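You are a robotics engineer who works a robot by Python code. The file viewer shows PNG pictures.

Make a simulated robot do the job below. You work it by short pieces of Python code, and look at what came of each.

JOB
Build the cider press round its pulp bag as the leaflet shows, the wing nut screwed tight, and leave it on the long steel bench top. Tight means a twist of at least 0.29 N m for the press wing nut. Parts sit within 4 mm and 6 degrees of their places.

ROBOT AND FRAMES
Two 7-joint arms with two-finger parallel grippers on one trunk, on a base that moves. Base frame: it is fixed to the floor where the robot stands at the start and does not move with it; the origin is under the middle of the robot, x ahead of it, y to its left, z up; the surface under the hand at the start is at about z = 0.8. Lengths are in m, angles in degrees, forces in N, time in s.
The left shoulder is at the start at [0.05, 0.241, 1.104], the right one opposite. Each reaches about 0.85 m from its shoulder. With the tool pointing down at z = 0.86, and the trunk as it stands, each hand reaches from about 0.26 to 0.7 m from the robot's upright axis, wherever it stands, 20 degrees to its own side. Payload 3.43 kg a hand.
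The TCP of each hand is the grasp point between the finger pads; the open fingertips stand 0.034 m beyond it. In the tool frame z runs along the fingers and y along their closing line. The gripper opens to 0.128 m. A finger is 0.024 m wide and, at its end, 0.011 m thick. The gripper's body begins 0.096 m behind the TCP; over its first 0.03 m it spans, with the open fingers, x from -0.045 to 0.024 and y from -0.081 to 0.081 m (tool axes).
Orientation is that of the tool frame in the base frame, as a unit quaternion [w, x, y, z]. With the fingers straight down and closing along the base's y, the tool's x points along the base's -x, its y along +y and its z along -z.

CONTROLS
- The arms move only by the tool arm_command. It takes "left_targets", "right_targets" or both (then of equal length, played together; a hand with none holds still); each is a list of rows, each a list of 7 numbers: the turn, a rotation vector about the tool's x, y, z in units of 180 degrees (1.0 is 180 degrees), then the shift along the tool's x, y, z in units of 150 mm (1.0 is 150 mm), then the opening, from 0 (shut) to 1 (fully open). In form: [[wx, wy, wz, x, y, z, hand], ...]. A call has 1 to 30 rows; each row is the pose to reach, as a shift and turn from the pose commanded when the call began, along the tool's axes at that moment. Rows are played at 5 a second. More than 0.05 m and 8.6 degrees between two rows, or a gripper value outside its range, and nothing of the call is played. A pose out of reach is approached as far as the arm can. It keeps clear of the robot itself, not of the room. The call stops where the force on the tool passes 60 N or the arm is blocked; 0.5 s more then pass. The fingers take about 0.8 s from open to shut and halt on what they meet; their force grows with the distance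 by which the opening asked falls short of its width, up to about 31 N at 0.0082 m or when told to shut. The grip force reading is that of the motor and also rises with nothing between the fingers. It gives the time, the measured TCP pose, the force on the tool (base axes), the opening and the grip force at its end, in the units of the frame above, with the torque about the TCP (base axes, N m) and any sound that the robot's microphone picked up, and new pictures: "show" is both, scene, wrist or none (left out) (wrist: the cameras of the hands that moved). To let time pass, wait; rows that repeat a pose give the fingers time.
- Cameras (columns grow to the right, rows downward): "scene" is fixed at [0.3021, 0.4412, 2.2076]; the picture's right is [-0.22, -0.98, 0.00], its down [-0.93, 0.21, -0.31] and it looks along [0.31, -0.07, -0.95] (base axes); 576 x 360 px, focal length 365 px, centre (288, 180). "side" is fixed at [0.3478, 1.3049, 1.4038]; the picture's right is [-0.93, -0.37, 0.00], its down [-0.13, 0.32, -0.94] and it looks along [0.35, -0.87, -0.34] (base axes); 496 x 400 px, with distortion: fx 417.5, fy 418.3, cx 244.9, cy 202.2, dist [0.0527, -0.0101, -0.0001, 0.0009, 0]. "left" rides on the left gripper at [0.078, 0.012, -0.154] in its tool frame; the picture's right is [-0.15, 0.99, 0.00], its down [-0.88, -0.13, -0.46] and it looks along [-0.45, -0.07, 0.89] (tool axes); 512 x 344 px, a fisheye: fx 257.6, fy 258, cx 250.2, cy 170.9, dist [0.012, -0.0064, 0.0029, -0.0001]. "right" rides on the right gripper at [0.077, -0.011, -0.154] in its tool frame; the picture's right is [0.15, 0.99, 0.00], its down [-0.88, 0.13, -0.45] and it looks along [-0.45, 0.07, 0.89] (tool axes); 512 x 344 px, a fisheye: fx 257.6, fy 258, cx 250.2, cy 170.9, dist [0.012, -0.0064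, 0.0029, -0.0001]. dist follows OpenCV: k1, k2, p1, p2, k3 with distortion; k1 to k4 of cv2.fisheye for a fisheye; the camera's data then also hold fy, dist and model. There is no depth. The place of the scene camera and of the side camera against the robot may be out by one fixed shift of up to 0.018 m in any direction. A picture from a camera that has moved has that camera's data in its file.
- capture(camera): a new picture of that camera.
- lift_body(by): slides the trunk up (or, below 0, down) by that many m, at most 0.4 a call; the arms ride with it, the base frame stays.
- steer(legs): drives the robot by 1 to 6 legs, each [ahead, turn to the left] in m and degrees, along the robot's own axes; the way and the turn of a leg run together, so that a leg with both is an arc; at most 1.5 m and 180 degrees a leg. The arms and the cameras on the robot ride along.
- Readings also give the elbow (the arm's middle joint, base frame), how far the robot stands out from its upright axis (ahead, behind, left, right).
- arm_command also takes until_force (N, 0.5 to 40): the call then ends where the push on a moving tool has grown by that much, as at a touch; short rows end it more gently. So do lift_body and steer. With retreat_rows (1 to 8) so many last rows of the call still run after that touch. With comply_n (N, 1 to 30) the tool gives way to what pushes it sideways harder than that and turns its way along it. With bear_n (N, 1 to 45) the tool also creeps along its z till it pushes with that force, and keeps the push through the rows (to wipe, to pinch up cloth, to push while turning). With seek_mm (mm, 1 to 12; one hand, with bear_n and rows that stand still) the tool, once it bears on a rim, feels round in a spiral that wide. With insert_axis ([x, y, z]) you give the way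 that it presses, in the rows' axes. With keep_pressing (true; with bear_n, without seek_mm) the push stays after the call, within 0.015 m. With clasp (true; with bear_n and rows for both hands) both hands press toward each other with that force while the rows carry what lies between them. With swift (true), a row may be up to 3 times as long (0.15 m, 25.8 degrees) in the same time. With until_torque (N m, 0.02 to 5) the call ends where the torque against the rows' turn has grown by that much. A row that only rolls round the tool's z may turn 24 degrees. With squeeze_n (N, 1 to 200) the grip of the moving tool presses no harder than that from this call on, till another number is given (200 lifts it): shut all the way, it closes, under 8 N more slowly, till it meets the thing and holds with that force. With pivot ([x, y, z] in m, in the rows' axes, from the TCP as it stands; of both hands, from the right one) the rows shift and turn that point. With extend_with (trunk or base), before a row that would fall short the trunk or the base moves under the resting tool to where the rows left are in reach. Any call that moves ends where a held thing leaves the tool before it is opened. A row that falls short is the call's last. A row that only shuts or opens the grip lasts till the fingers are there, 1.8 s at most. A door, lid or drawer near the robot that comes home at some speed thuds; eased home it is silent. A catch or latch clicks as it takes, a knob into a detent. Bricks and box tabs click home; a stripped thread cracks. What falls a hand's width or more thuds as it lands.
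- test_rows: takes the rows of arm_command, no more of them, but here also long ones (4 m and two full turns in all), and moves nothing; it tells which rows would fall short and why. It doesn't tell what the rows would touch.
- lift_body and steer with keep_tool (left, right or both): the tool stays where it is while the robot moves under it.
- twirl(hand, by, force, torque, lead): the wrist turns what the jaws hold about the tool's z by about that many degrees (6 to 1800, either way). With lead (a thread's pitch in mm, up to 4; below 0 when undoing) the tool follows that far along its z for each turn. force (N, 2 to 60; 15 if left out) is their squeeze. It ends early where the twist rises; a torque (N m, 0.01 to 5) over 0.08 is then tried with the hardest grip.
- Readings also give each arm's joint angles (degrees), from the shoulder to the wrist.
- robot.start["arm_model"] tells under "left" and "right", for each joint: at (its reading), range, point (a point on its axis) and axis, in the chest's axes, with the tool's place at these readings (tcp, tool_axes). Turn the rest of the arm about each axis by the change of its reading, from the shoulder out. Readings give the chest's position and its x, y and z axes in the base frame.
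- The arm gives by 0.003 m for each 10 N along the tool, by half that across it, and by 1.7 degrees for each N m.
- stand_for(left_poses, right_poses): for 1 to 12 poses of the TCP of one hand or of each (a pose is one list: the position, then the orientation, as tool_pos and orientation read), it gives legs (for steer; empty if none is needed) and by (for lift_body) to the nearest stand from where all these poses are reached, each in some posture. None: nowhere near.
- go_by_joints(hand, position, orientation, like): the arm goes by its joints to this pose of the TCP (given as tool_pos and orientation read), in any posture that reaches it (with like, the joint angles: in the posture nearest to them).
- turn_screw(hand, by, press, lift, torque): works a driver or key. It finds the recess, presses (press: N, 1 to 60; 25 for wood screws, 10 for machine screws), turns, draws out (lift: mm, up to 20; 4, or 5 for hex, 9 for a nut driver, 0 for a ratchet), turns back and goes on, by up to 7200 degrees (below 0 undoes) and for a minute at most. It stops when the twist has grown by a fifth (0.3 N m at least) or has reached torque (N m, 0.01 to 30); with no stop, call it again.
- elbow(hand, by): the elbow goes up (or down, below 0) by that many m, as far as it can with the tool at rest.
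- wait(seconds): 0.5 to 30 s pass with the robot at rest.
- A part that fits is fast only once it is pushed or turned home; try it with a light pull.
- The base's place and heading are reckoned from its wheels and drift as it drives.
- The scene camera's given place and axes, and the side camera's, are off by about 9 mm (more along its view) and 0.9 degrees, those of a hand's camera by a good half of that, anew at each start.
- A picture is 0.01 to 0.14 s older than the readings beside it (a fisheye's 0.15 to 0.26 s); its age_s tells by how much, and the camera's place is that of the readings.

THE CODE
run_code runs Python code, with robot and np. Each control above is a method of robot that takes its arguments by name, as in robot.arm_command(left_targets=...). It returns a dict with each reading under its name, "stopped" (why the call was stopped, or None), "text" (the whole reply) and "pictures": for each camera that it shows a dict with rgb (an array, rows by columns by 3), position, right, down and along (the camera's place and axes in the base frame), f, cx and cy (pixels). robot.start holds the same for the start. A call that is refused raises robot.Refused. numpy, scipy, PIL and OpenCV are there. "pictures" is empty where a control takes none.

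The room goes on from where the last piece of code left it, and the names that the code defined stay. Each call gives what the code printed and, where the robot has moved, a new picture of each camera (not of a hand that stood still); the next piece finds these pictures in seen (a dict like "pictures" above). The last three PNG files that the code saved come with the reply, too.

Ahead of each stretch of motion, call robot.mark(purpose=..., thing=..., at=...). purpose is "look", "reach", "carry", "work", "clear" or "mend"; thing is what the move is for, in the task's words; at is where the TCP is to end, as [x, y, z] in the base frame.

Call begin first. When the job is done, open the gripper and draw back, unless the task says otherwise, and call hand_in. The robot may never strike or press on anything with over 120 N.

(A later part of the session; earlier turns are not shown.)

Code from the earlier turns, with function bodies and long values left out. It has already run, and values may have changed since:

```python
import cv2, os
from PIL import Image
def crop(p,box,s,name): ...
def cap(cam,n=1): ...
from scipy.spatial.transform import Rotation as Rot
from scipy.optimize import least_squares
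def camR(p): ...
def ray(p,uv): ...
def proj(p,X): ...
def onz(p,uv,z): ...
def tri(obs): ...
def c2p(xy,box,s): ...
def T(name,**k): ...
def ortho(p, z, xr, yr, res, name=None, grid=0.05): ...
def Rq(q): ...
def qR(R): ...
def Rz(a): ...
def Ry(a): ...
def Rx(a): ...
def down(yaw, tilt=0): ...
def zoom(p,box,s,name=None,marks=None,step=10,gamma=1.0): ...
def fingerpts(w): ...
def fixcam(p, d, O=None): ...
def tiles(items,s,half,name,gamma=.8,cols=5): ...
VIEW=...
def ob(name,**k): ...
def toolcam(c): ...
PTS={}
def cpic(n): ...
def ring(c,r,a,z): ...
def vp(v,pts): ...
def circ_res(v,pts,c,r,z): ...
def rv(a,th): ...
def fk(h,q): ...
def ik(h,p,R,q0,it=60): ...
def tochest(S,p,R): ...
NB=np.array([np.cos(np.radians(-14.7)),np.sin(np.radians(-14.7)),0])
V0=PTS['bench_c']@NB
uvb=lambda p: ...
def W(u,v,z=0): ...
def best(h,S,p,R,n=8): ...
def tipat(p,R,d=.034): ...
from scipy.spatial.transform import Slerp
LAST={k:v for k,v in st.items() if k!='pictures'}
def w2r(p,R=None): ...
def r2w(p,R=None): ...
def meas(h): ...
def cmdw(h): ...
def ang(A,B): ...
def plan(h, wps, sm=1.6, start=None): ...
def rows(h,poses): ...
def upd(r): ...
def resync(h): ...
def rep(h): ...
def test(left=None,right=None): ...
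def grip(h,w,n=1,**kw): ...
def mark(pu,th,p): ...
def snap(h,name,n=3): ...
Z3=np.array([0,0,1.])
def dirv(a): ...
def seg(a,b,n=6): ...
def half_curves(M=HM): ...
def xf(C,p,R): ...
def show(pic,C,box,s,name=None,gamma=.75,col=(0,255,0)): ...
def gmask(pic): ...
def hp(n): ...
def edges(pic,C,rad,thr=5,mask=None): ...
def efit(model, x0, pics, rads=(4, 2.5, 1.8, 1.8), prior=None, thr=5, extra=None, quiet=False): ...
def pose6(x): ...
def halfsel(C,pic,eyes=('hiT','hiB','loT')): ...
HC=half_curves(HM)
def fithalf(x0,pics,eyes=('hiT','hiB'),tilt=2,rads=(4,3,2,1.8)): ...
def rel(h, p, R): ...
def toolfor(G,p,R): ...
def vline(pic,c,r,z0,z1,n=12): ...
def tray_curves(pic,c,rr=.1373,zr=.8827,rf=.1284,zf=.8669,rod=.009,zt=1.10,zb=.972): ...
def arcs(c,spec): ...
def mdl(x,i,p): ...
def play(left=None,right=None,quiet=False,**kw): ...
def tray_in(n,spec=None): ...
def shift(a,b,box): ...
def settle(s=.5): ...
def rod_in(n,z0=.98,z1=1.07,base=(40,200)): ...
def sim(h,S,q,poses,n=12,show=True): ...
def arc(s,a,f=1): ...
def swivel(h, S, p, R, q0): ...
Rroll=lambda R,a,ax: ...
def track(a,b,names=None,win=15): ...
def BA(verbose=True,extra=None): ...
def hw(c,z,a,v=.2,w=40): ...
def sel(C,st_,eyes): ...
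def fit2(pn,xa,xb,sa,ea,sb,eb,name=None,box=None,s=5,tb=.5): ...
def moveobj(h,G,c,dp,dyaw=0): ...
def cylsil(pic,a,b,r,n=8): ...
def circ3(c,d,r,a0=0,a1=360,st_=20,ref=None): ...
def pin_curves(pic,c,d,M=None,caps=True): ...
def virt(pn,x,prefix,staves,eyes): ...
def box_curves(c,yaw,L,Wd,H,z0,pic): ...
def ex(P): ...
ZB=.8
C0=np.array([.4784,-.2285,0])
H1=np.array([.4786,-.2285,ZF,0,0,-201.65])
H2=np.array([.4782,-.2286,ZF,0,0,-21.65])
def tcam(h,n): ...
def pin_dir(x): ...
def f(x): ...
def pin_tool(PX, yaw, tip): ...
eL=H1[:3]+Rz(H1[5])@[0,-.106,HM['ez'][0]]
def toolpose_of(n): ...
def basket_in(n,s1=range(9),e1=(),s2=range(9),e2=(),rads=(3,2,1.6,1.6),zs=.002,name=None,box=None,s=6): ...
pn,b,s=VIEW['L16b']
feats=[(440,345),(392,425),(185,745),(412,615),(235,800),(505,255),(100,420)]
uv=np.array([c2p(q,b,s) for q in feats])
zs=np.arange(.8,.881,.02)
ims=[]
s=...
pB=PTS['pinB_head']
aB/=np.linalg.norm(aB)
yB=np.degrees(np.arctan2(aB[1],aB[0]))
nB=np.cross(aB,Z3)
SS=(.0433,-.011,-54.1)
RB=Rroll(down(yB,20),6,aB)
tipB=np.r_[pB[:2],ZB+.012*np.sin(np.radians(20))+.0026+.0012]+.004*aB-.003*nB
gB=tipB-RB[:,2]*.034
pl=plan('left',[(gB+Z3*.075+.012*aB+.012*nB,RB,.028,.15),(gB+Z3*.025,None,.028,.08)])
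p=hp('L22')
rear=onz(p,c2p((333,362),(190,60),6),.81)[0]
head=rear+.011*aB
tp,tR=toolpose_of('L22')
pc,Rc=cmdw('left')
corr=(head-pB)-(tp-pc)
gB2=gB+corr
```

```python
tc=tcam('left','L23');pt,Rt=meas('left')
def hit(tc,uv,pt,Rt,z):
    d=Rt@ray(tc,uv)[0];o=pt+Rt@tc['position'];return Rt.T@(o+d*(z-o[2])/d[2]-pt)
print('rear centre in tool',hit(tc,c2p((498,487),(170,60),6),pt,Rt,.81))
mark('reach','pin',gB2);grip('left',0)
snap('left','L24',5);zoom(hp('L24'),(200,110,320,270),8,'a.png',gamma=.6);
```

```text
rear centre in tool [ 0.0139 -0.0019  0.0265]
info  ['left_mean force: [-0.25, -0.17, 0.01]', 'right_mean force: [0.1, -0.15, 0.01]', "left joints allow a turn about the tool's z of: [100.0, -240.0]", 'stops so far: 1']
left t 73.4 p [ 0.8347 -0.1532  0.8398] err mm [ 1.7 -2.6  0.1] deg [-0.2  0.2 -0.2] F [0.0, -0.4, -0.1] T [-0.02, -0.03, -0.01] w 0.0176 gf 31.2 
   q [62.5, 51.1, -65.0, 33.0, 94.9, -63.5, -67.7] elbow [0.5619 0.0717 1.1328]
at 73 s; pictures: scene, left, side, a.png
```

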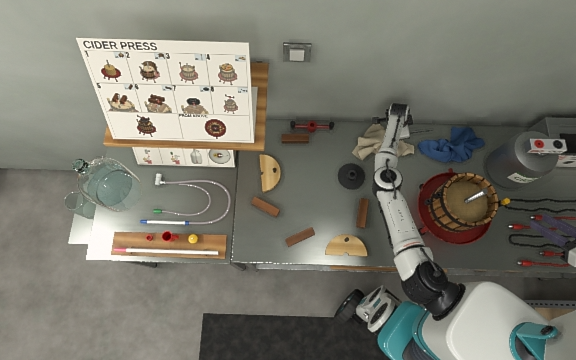

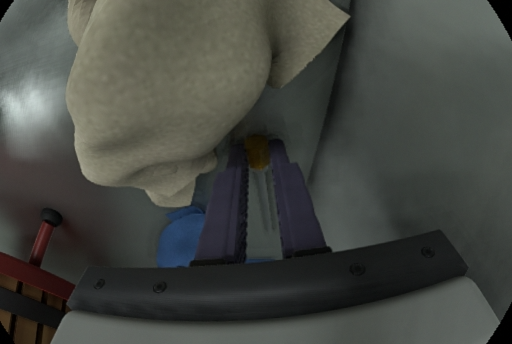

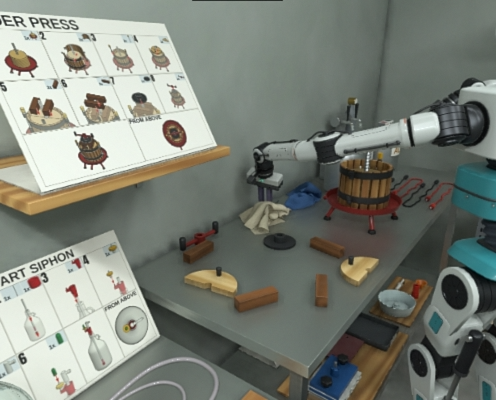

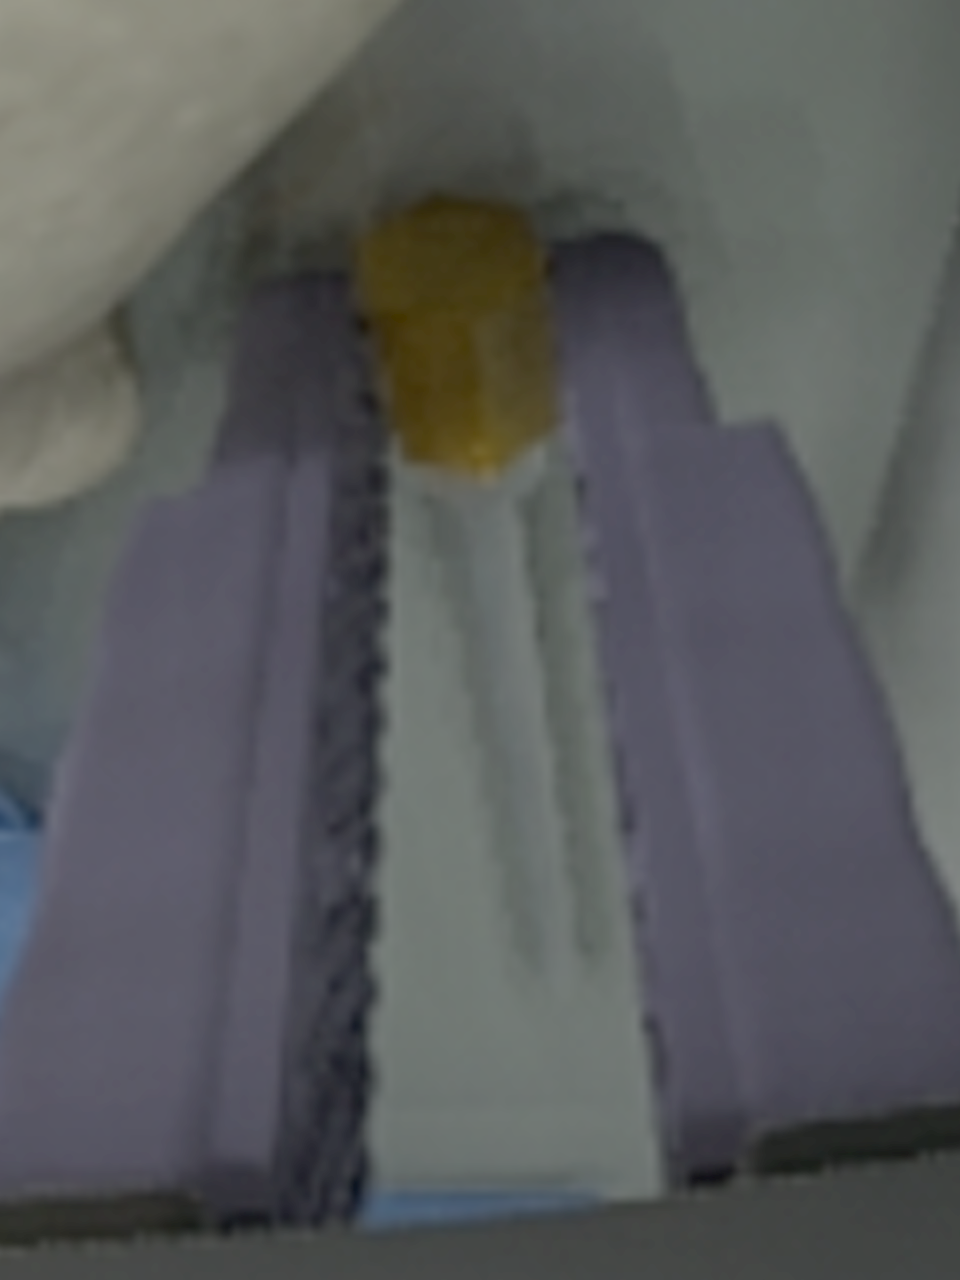

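```python
tc=tcam('left','L24');pt,Rt=meas('left')
uv_tip=c2p((563,1000),(200,110),8);uv_rear=c2p((455,256),(200,110),8)
def f(x):
    c=x[:3];d=pin_dir(x);L=x[5]
    return np.r_[(proj(tc,c+L*d)[0]-uv_tip)/[.7,2],(proj(tc,c-.011*d)[0]-uv_rear)/.5,c[1]/.0005,((pt+Rt@c)[2]-.810)/.0012,((pt+Rt@(c+L*d))[2]-.8025)/.0012,(L-.1442)/.0005]
o=least_squares(f,[.003,0,.03,-67,0,.144],x_scale=[.001]*3+[1,1,.001]);print(o.x,o.fun.round(1));PB=o.x.copy()
GB=np.array([[x,y,z] for x in(-.045,.024) for y in(-.063,0,.063) for z in(-.096,-.13,-.17)]+[[.105,y,z] for y in(-.02,.035) for z in(-.14,-.18)]+[[x,y,z] for x in(-.05,.05) for y in(-.05,.05) for z in(-.2,-.29)])
def clear(pl,PX=None,every=1):
    for p,R,g in pl[::every]:
        X=p+GB@R.T;s='%s body: minz %.3f maxv %.3f rod %.3f'%(p.round(3),X[:,2].min(),(X@NB-V0).max(),np.min(np.hypot(np.linalg.norm(X[:,:2]-C0[:2],axis=1),np.maximum(X[:,2]-1.104,0))))
        if PX is not None:
            t=p+R@(PX[:3]+PX[5]*pin_dir(PX));s+=' | tip z %.3f v %.3f r %.3f'%(t[2],uvb(t)[1],np.linalg.norm(t[:2]-C0[:2]))
        print(s)
p1,R1=pin_tool(PB,55,eL+Z3*.010)
pc,Rc=cmdw('left')
sl=Slerp([0,1],Rot.from_matrix([Rc,R1]));print(ang(Rc,R1),Rot.from_matrix(Rc.T@R1).as_rotvec(degrees=True))
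pl=plan('left',[(pc+[-.006,0,.06],None,None,.14),((.72,-.135,1.0),sl(.15).as_matrix(),None,.2),((.63,-.10,1.15),sl(.6).as_matrix(),None,.2),(p1+[.015,.01,.018],R1,None,.15),(p1,R1,None,.06)])
clear(pl,PB);test(left=pl)
q=sim('left',SS+(1.2132,),np.array(LAST['left_joint angles']),[w[:2] for w in pl[3::4]]+[pl[-1][:2],(p1-Z3*.135,R1)],n=4)
```

```text
[  0.0025   0.0004   0.0313 -67.0738  -0.9902   0.1442] [-0.1 -0.5 -0.5  0.1  0.7 -0.2  0.2  0.1]
162.5184174128044 [  64.9351   37.073  -144.2958]
[ 0.832 -0.151  0.849] body: minz 0.924 maxv 0.589 rod 0.289 | tip z 0.811 v 0.566 r 0.352
[ 0.83  -0.151  0.873] body: minz 0.948 maxv 0.587 rod 0.287 | tip z 0.835 v 0.564 r 0.350
[ 0.821 -0.15   0.9  ] body: minz 0.977 maxv 0.580 rod 0.280 | tip z 0.862 v 0.557 r 0.343
[ 0.797 -0.146  0.928] body: minz 1.009 maxv 0.563 rod 0.263 | tip z 0.887 v 0.541 r 0.327
[ 0.768 -0.142  0.955] body: minz 1.036 maxv 0.542 rod 0.243 | tip z 0.910 v 0.520 r 0.306
[ 0.74  -0.138  0.982] body: minz 1.059 maxv 0.520 rod 0.225 | tip z 0.932 v 0.499 r 0.286
[ 0.718 -0.134  1.004] body: minz 1.079 maxv 0.509 rod 0.216 | tip z 0.949 v 0.485 r 0.272
[ 0.707 -0.13   1.022] body: minz 1.092 maxv 0.514 rod 0.219 | tip z 0.960 v 0.480 r 0.268
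[ 0.697 -0.126  1.038] body: minz 1.104 maxv 0.521 rod 0.218 | tip z 0.968 v 0.476 r 0.264
[ 0.688 -0.122  1.054] body: minz 1.117 maxv 0.526 rod 0.221 | tip z 0.977 v 0.470 r 0.260
[ 0.678 -0.119  1.07 ] body: minz 1.125 maxv 0.528 rod 0.226 | tip z 0.985 v 0.462 r 0.254
[ 0.668 -0.115  1.087] body: minz 1.133 maxv 0.528 rod 0.233 | tip z 0.993 v 0.453 r 0.247
[ 0.658 -0.111  1.103] body: minz 1.140 maxv 0.525 rod 0.242 | tip z 1.001 v 0.442 r 0.239
[ 0.648 -0.107  1.119] body: minz 1.149 maxv 0.518 rod 0.252 | tip z 1.009 v 0.429 r 0.231
[ 0.639 -0.103  1.136] body: minz 1.157 maxv 0.515 rod 0.262 | tip z 1.017 v 0.415 r 0.221
[ 0.629 -0.1    1.149] body: minz 1.163 maxv 0.516 rod 0.270 | tip z 1.023 v 0.399 r 0.211
[ 0.619 -0.099  1.155] body: minz 1.164 maxv 0.514 rod 0.273 | tip z 1.022 v 0.382 r 0.200
[ 0.609 -0.099  1.16 ] body: minz 1.163 maxv 0.508 rod 0.275 | tip z 1.021 v 0.365 r 0.188
[ 0.6   -0.098  1.165] body: minz 1.164 maxv 0.499 rod 0.276 | tip z 1.021 v 0.346 r 0.175
[ 0.59  -0.098  1.169] body: minz 1.166 maxv 0.486 rod 0.276 | tip z 1.021 v 0.326 r 0.163
[ 0.58  -0.097  1.174] body: minz 1.169 maxv 0.470 rod 0.275 | tip z 1.023 v 0.305 r 0.151
[ 0.57  -0.097  1.179] body: minz 1.173 maxv 0.449 rod 0.274 | tip z 1.025 v 0.284 r 0.140
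[ 0.561 -0.096  1.183] body: minz 1.178 maxv 0.426 rod 0.272 | tip z 1.029 v 0.262 r 0.130
[ 0.551 -0.097  1.186] body: minz 1.182 maxv 0.403 rod 0.268 | tip z 1.031 v 0.244 r 0.122
[ 0.544 -0.1    1.181] body: minz 1.175 maxv 0.392 rod 0.260 | tip z 1.026 v 0.234 r 0.115
[ 0.538 -0.104  1.173] body: minz 1.168 maxv 0.387 rod 0.251 | tip z 1.019 v 0.229 r 0.108
[ 0.535 -0.106  1.17 ] body: minz 1.165 maxv 0.386 rod 0.248 | tip z 1.016 v 0.227 r 0.106
27 rows: every row is in reach
  q [ 68.  65. -66.  59.  92. -74. -45.] err 0.0001 margin 40 elbow [0.571 0.135 1.164]
  q [ 76.  71. -64.  75.  99. -94.  -8.] err 0.0000 margin 21 elbow [0.569 0.163 1.193]
  q [  82.   70.  -63.   69.  112. -108.   21.] err 0.0000 margin 7 elbow [0.57  0.16  1.205]
  q [  84.   76.  -62.   71.  129. -111.   54.] err 0.0000 margin 4 elbow [0.563 0.186 1.213]
  q [ 80.  87. -64.  84. 146. -97.  82.] err 0.0000 margin 7 elbow [0.537 0.244 1.216]
  q [ 77. 102. -68. 101. 158. -77. 105.] err 0.0000 margin 6 elbow [0.49  0.306 1.231]
  q [ 78. 104. -72. 107. 158. -72. 105.] err 0.0000 margin 6 elbow [0.484 0.312 1.231]
  q [ 73. 101. -92. 105. 162. -62.  81.] err 0.0000 margin 2 elbow [0.495 0.302 1.224]
at 73 s; pictures: scene, side
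```

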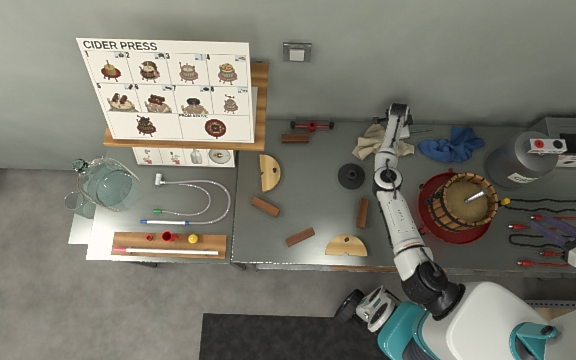

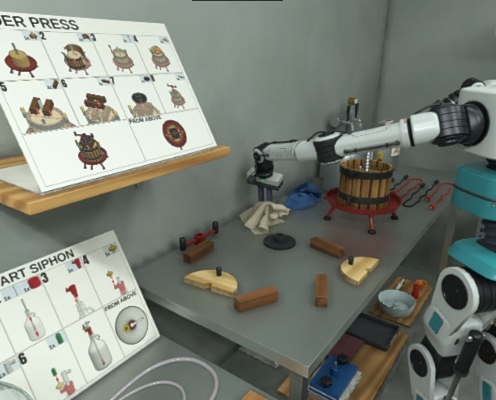

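```python
dn=plan('left',[(p1-Z3*.135,R1,None,.15)],start=pl[-1])
r=test(left=pl[1::2]+[pl[-1]]+dn)
if 'every row' in r['text']:
    mark('carry','pin',p1);play(left=pl);settle();snap('left','L25',5);snap('right','R25',5)
    tc=tcam('left','L25');show(tc,pin_curves(tc,PB[:3],pin_dir(PB)),(200,110,330,280),7,'a.png')
    show(hp('L25'),xf(HC,*pose6(H1))+xf(HC,*pose6(H2)),(150,100,400,280),6,'b.png')
    tp,tR=toolpose_of('L25');show(hp('R25'),pin_curves(hp('R25'),tp+tR@PB[:3],tR@pin_dir(PB)),(330,100,430,270),7,'c.png')
```

```text
21 rows: every row is in reach
info  ["left joints allow a turn about the tool's z of: [280.0, -70.0]", 'stops so far: 1']
left t 79.3 p [ 0.5363 -0.1074  1.171 ] err mm [ 1.1 -1.6  0.5] deg [-0.3  0.1  0.1] F [0.0, -0.2, 0.3] T [-0.01, 0.01, -0.02] w 0.0176 gf 30.8 
   q [75.9, 103.3, -70.7, 106.2, 158.9, -71.3, 104.2] elbow [0.4858 0.3103 1.237 ]
at 80 s; pictures: scene, left, side, a.png, b.png, c.png
```

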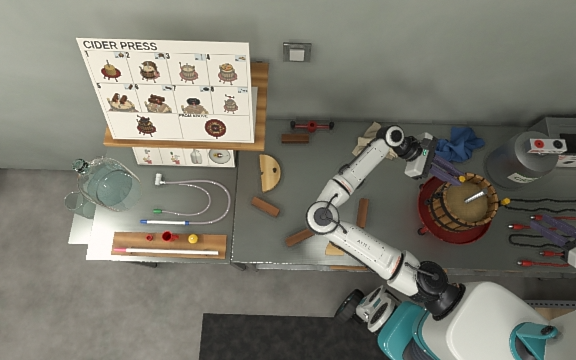

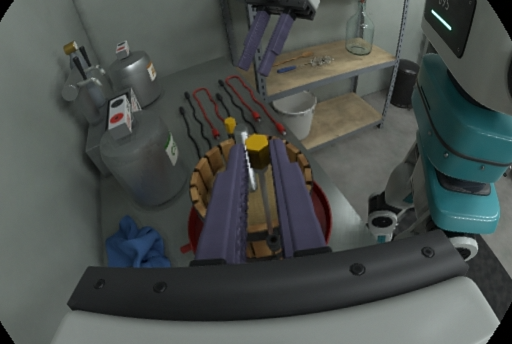

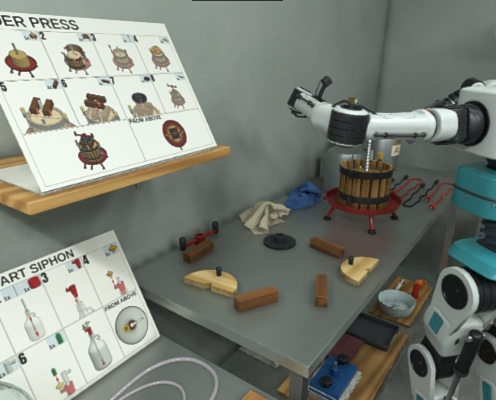

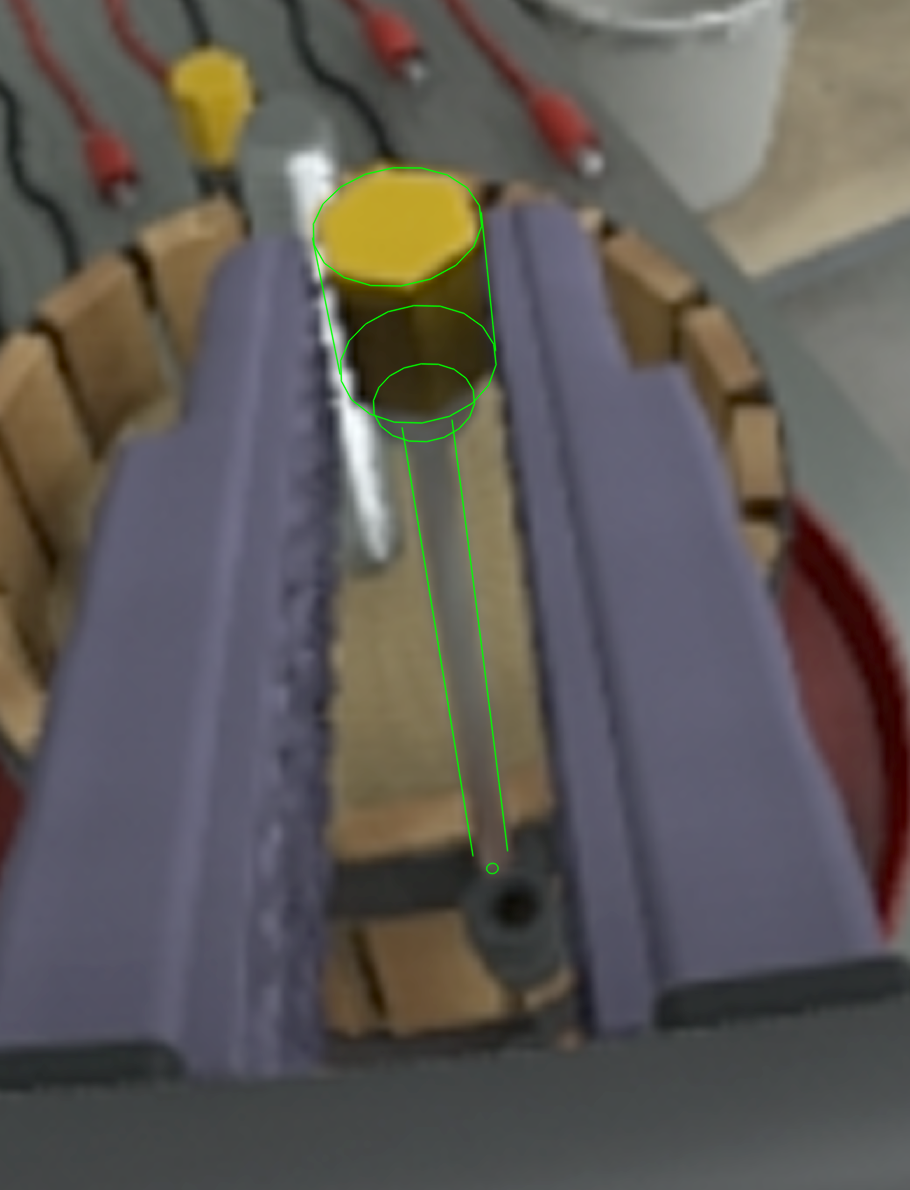

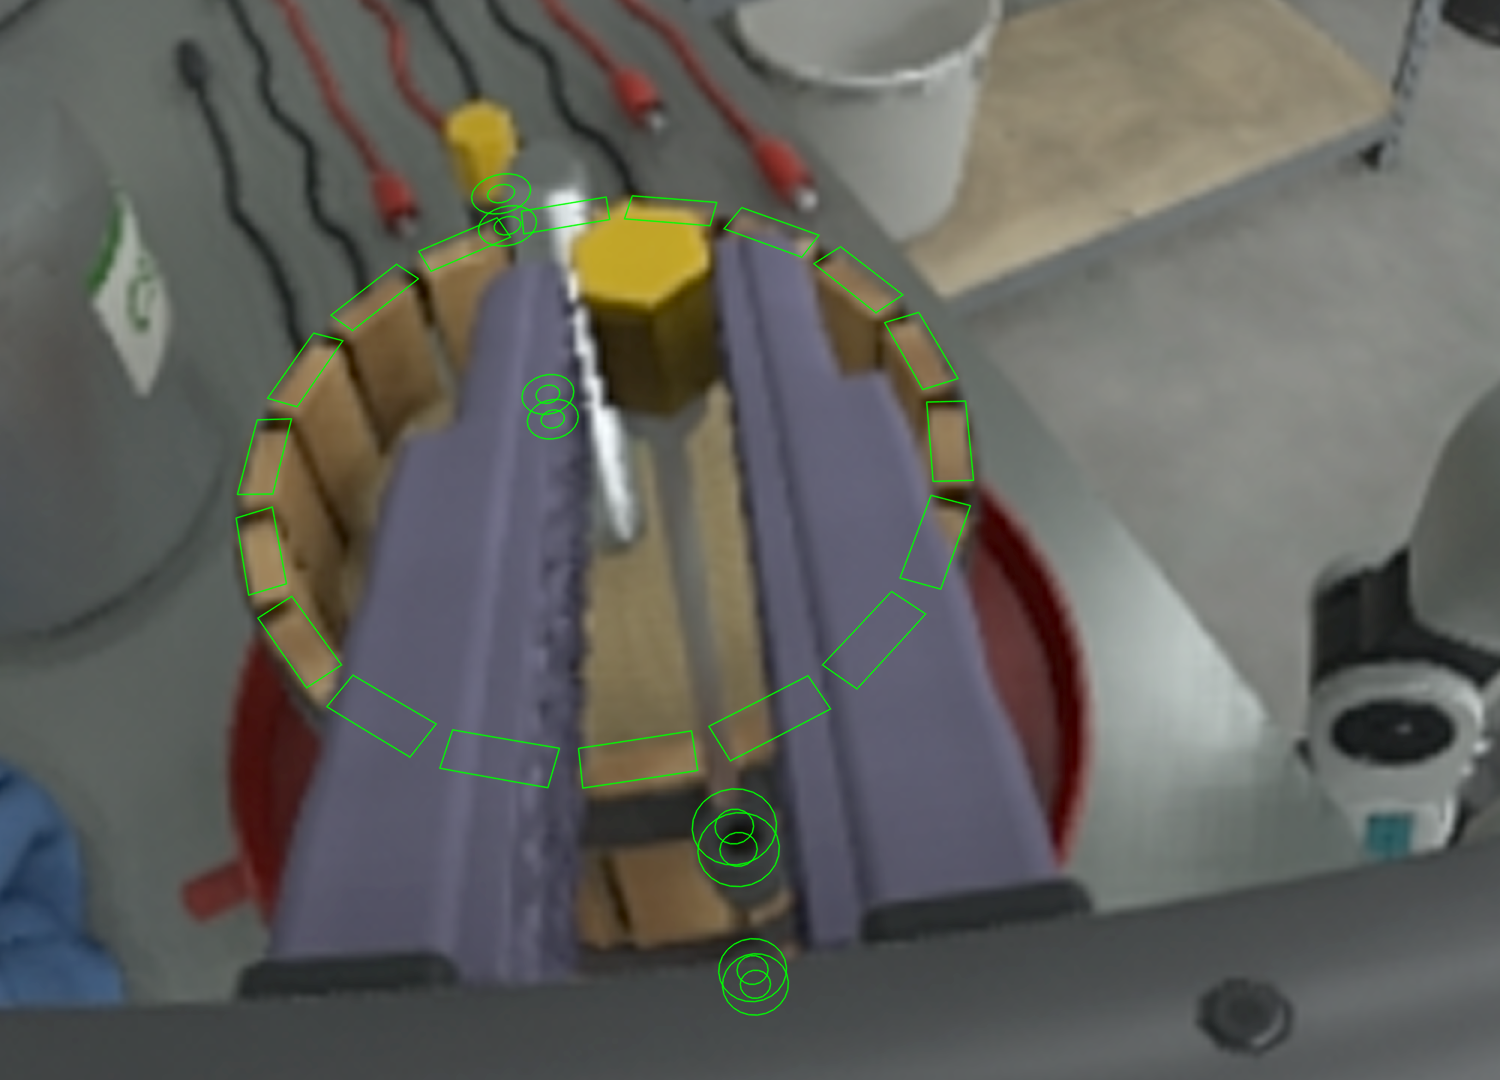

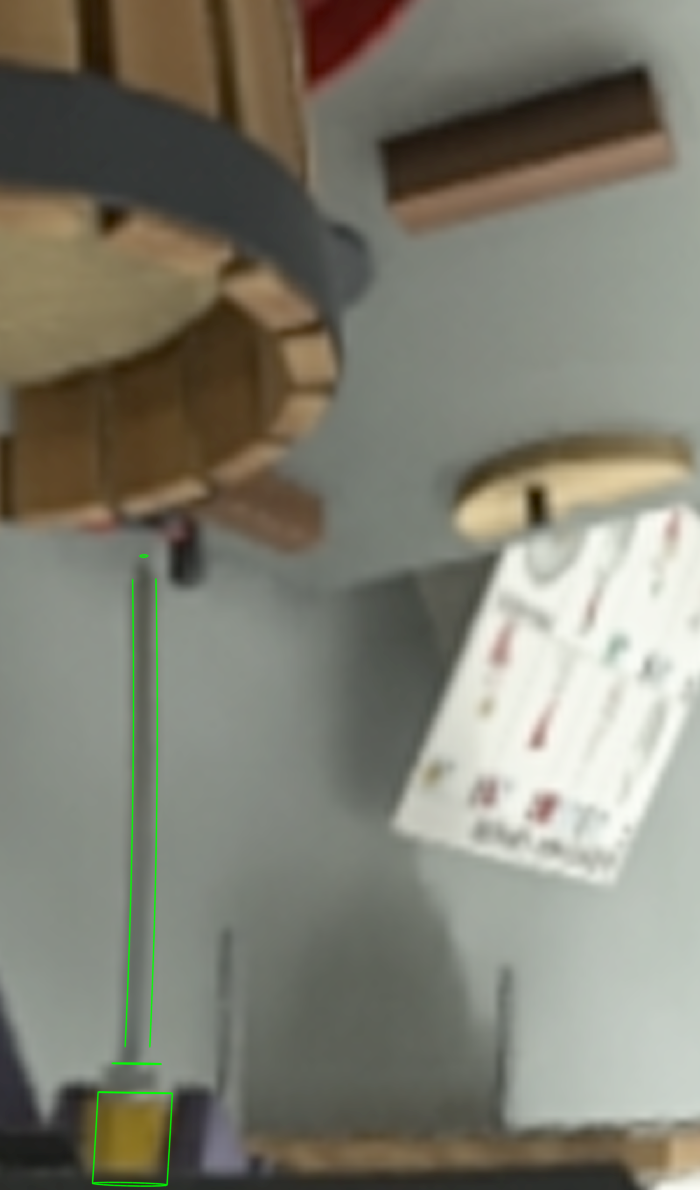

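```python
x=basket_in('L25',s1=(0,3,4,5,6),e1=('hiT',),s2=(0,1,2,3,4,5,8),zs=.0015)
tp,tR=toolpose_of('L25');tip=tp+tR@(PB[:3]+PB[5]*pin_dir(PB));d=tR@pin_dir(PB)
e=C0+x[:3]+Rz(x[3])@(eL-C0);print('tip-eye mm',((tip-e)*1e3).round(1),'pin dir',d)
e2=onz(hp('L25'),c2p((514,908),(200,110),7),e[2])[0];print('tip-eye by pixel',((tip-e2)*1e3).round(1))
xr=basket_in('R25',s1=range(9),s2=(4,5,6,7,8))
eRr=C0+xr[:3]+Rz(xr[3])@(eL-C0);uvp=c2p((143,600),(330,100),7);dd=ray(hp('R25'),uvp)[0];nn=np.cross(dd,Z3);nn/=np.linalg.norm(nn)
print('right camera: shaft off the eye axis by',(hp('R25')['position']-eRr)@nn*1e3,'along',nn,' left camera says',(tip-e)@nn*1e3,(tip-e2)@nn*1e3)
ims=[zoom(hp('L25'),(255,215,290,255),20,gamma=.6),show(hp('L25'),pin_curves(hp('L25'),tp+tR@PB[:3],d)+[('e',ring(e,.0041,np.arange(0,361,20),e[2])),('e',ring(e,.0089,np.arange(0,361,20),e[2]))],(255,215,290,255),20,gamma=.6)]
Image.fromarray(np.hstack(ims)).save('a.png')
```

```text
edges [229] rms 0.56 x [ 0.0006  0.0015 -0.0021  0.6367] sig [0.0001 0.0002 0.0003 0.074 ]
tip-eye mm [ 1.9 -3.2 12.9] pin dir [-0.0024 -0.002  -1.    ]
tip-eye by pixel [ 1.2 -3.6 12.9]
edges [241] rms 0.64 x [0.0014 0.0008 0.0001 0.2288] sig [0.0006 0.0005 0.0003 0.1374]
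right camera: shaft off the eye axis by 2.2538871568067718 along [ 0.6355 -0.7721  0.    ]  left camera says 3.6473228067090067 3.5197205588006457
at 80 s; pictures: a.png
```

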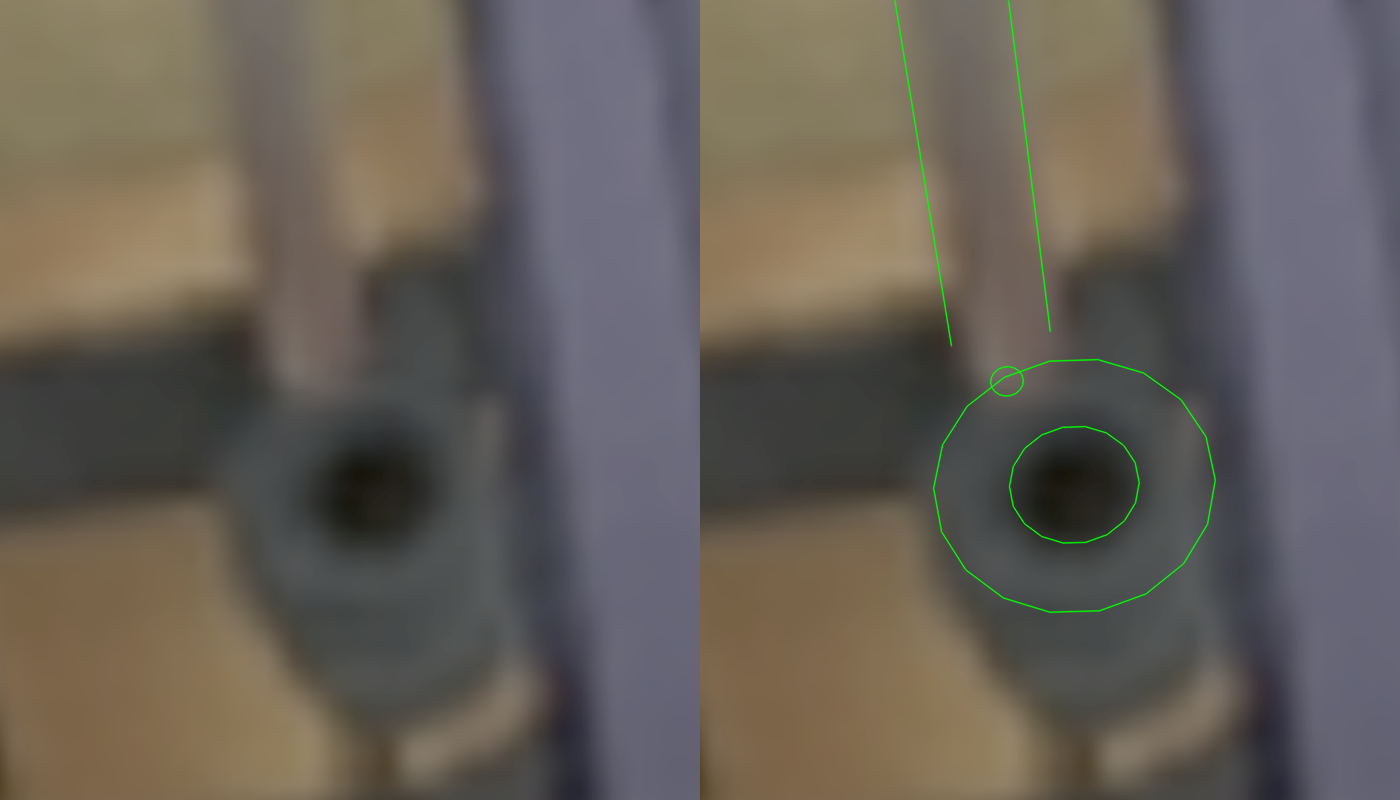

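```python
pc,Rc=cmdw('left');dxy=np.array([-.0014,.0026,0])
tg=pc+dxy-Z3*(.012+.1245)
mark('work','pin',tg)
r=play(left=plan('left',[(pc+dxy-Z3*.005,None,None,.02),(tg,None,None,.03)],sm=.6),until_force=4.5)
print('left to go',(meas('left')[0]-tg)*1e3)
snap('left','L26');snap('right','R26');tc=tcam('left','L26');show(tc,pin_curves(tc,PB[:3],pin_dir(PB)),(200,110,330,280),7,'a.png')
zoom(hp('R26'),(240,100,400,270),6,'c.png',gamma=.7);
```

```text
STOP stopped in row 24 (left hand): the force on the tool changed by as much as was asked; the commanded pose now lies on the row's line, as far along as the tool got ["left joints allow a turn about the tool's z of: [260.0, -90.0]", 'stops so far: 1']
left t 86.3 p [ 0.5349 -0.1047  1.0349] err mm [ 1.  -1.5  0.1] deg [-0.5  0.1  0.1] F [-0.1, 0.4, 1.1] T [-0.05, 0.0, 0.0] w 0.0176 gf 31.0 
   q [67.1, 100.5, -88.2, 104.4, 163.9, -61.8, 78.1] elbow [0.4938 0.3006 1.2359]
left to go [ 1.0445 -1.485   0.9308]
at 86 s; pictures: scene, left, side, a.png, c.png
```

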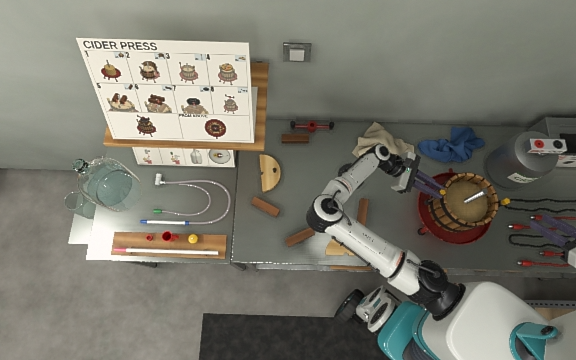

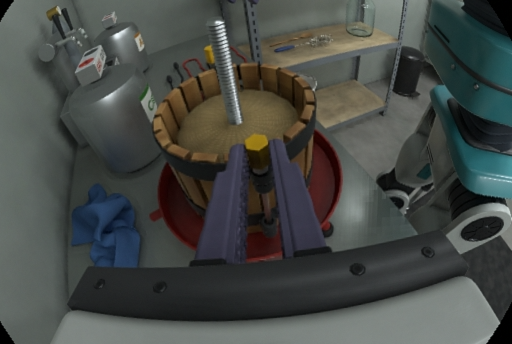

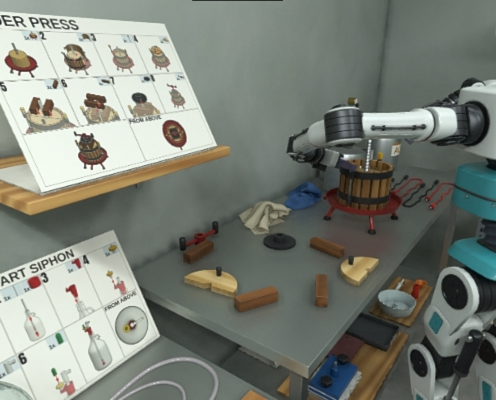

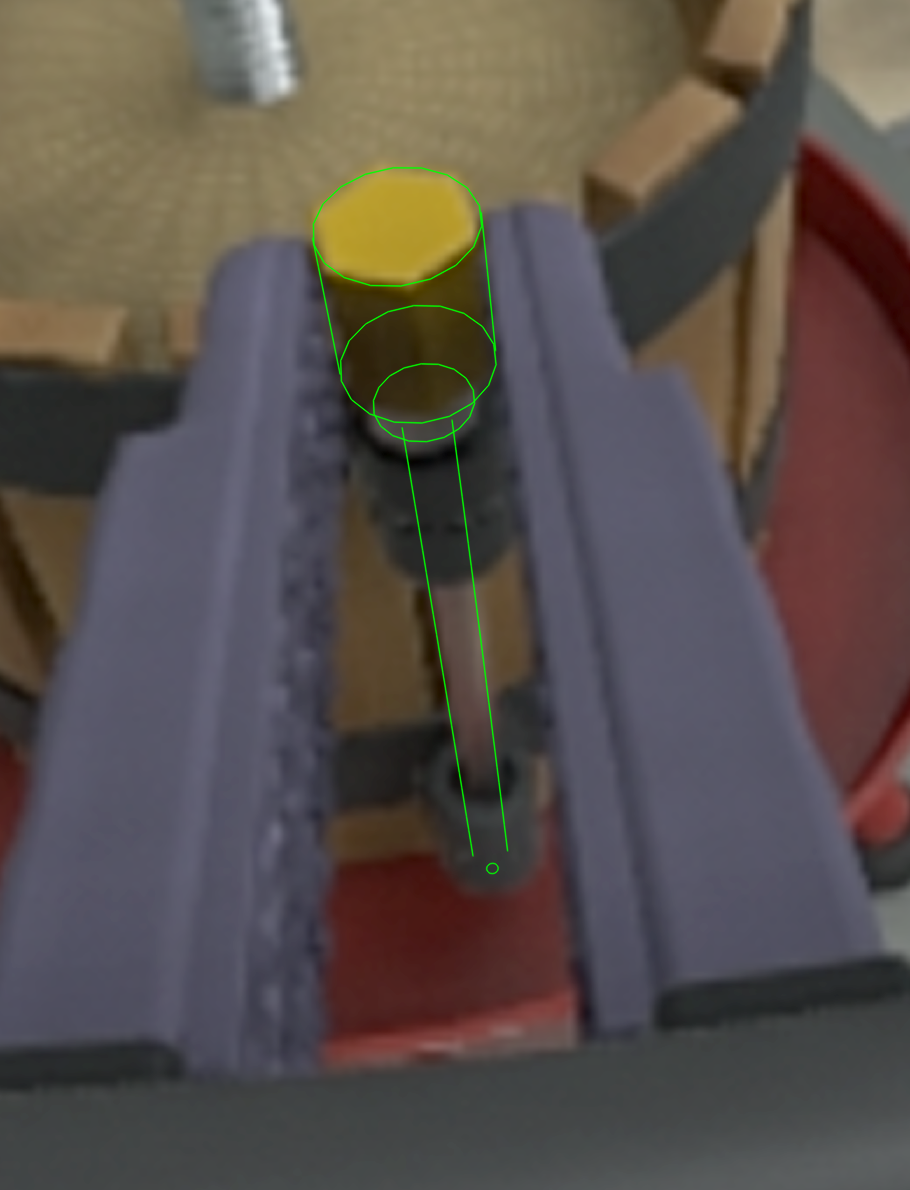

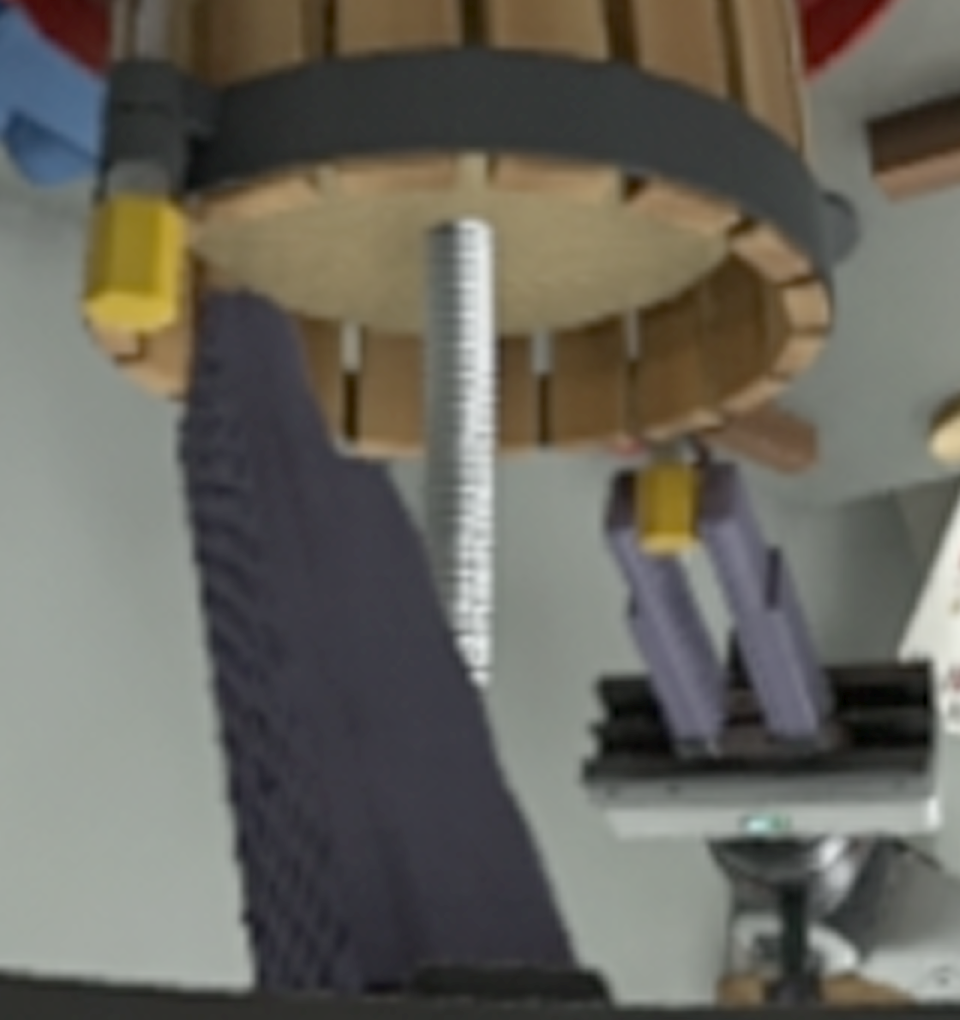

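```python
PL=dict(R=.079,g=.0005,rn=.0105,t=.017,k=.055,rk=.006,hk=.023)
def plate_curves(p0,R,M=None,pic=None,knob=True):
    M=M or PL;a=np.degrees(np.arcsin(M['g']/M['R']));t=M['t']
    C=[('arc',ring((0,0),M['R'],np.linspace(-90+a,90-a,46),t)),('f1',seg([M['g'],M['rn']+.001,t],[M['g'],M['R'],t],16)),('f2',seg([M['g'],-M['rn']-.001,t],[M['g'],-M['R'],t],16)),('notch',ring((0,0),M['rn'],np.linspace(-80,80,9),t))]
    if knob: C.append(('knob',ring((M['k'],0),M['rk'],np.arange(0,361,30),t+M['hk'])))
    C=xf(C,p0,R)
    if pic is not None and knob: C+=[('ks',l) for l in cylsil(pic,p0+R@[M['k'],0,t+.002],p0+R@[M['k'],0,t+M['hk']],M['rk'],5)]
    return C
def m(x,i,p):
    M=dict(zip(('R','g','rn','t','k','rk','hk'),x[6:13]));o=x[:3] if i<5 else x[3:6]
    return plate_curves(np.r_[o[:2],ZB],Rz(o[2]),M,p)
pp=[hp(n) for n in('L0','L8','R0','R1','R2','L10','L11','L0','L8')]
x=efit(m,[.4069,.1962,-14.95,.7965,.440,-97,.079,.0005,.0105,.017,.055,.006,.023],pp,rads=(3,2,1.6,1.6),prior=[.003,.003,2]*2+[.002]*7)
PL.update(zip(('R','g','rn','t','k','rk','hk'),x[6:13]));P1=x[:3].copy();P2=x[3:6].copy()
Image.fromarray(np.hstack([show(pp[0],m(x,0,pp[0]),(140,40,260,160),6),show(pp[5],m(x,5,pp[5]),(290,95,410,215),6)])).save('a.png')
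RP=down(P1[2],-15)
def knob_tool(c,a,R,depth=.004):  # fingertip's lowest corner `depth` above the plate
    k=np.r_[c[:2],0]+PL['k']*dirv(a);zt=c[2]+PL['t']+depth+.012*abs(R[2,0])
    tip=k+Z3*zt+R[:,2]*np.array([1,1,0])/-R[2,2]*.008
    return tip-R[:,2]*.034
gP=knob_tool(np.r_[P1[:2],ZB],P1[2],RP)
pc,Rc=cmdw('left');sl=Slerp([0,1],Rot.from_matrix([Rc,RP]))
pl=[(pc,Rc,.028/.128),(pc,Rc,.036/.128),(pc,Rc,.036/.128)]
pl+=plan('left',[(pc-Rc[:,2]*.04,None,None,.12),((.55,.04,1.0),sl(.45).as_matrix(),.04,.18),(gP+[.012,0,.075],RP,None,.18),(gP+Z3*.028,RP,None,.1)],start=pl[-1])
test(left=pl+[(gP,RP,.3)])
q=sim('left',SS+(1.2132,),np.array(LAST['left_joint angles']),[w[:2] for w in pl[3::3]]+[(gP,RP)],n=4)
```

```text
edges [103, 65, 102, 100, 101, 85, 103, 97, 70] rms 0.6 x [  0.4059   0.1957 -14.8632   0.7949   0.4412 -97.1986   0.0778   0.0001   0.0102   0.0169   0.0552   0.0074   0.0233] sig [0.0002 0.0001 0.0962 0.0001 0.0002 0.1162 0.0001 0.0002 0.0002 0.0002 0.0002 0.0001 0.0003]
21 rows: every row is in reach
  q [ 76. 102. -94. 105. 161. -64.  81.] err 0.0001 margin 2 elbow [0.49  0.306 1.223]
  q [ 77. 104. -92.  98. 154. -78.  77.] err 0.0000 margin 5 elbow [0.482 0.315 1.225]
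  q [ 78. 106. -90.  98. 138. -89.  64.] err 0.0000 margin 14 elbow [0.474 0.322 1.228]
  q [ 76. 115. -90. 111. 121. -90.  52.] err 0.0000 margin 25 elbow [0.438 0.348 1.24 ]
  q [ 73. 128. -93. 128. 102. -83.  40.] err 0.0000 margin 16 elbow [0.377 0.377 1.262]
  q [  71.  129. -103.  132.   90.  -72.   40.] err 0.0000 margin 12 elbow [0.374 0.377 1.267]
  q [  70.  125. -110.  129.   86.  -66.   41.] err 0.0000 margin 13 elbow [0.394 0.37  1.26 ]
at 86 s; pictures: scene, side, a.png
```

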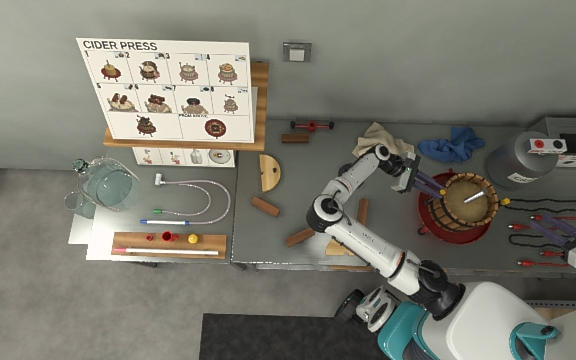

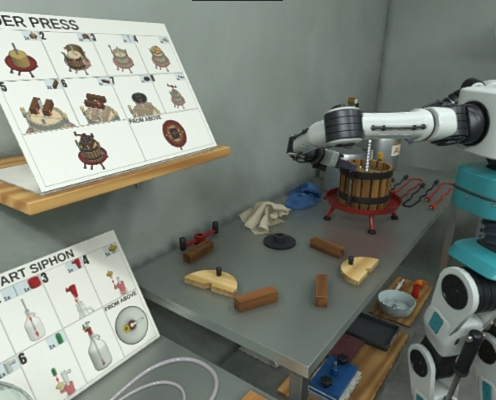

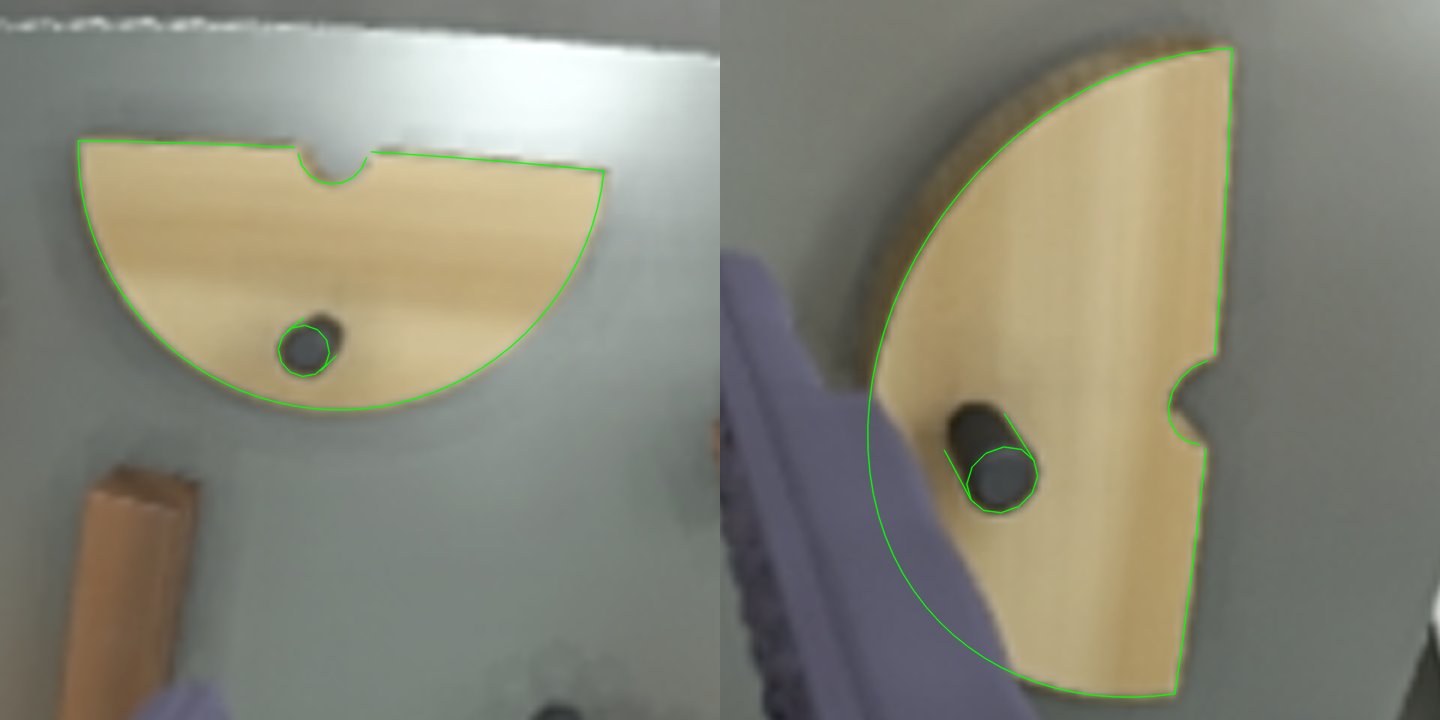

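```python
mark('clear','pin',pc-Rc[:,2]*.04)
play(left=[(pc,Rc,.036/.128)],quiet=True)
pl=plan('left',[(pc-Rc[:,2]*.04,None,None,.12),((.55,.04,1.0),sl(.45).as_matrix(),.04,.18),(gP+[.012,0,.075],RP,None,.18),(gP,RP,None,.09)])
mark('reach','half plate',gP);play(left=pl)
snap('left','L27');snap('right','R27')
show(hp('L27'),plate_curves(np.r_[P1[:2],ZB],Rz(P1[2]),pic=hp('L27')),(130,40,390,230),5,'a.png');zoom(hp('R27'),(240,60,400,230),6,'b.png',gamma=.7);
```

```text
info  ['left_mean force: [0.08, 0.2, 0.33]', 'right_mean force: [-0.22, 0.25, -0.07]', "left joints allow a turn about the tool's z of: [260.0, -90.0]", 'stops so far: 1']
info  ["left joints allow a turn about the tool's z of: [210.0, -130.0]", 'stops so far: 1']
left t 91.1 p [0.4661 0.1776 0.8557] err mm [ 0.4 -2.2 -1.1] deg [-0.2  0.2  0.2] F [-0.4, -0.5, 0.7] T [0.01, -0.01, 0.0] w 0.0391 gf 0.0 
   q [60.5, 120.9, -105.4, 128.6, 88.2, -59.3, 42.4] elbow [0.4165 0.3578 1.2841]
at 91 s; pictures: scene, left, side, a.png, b.png
```

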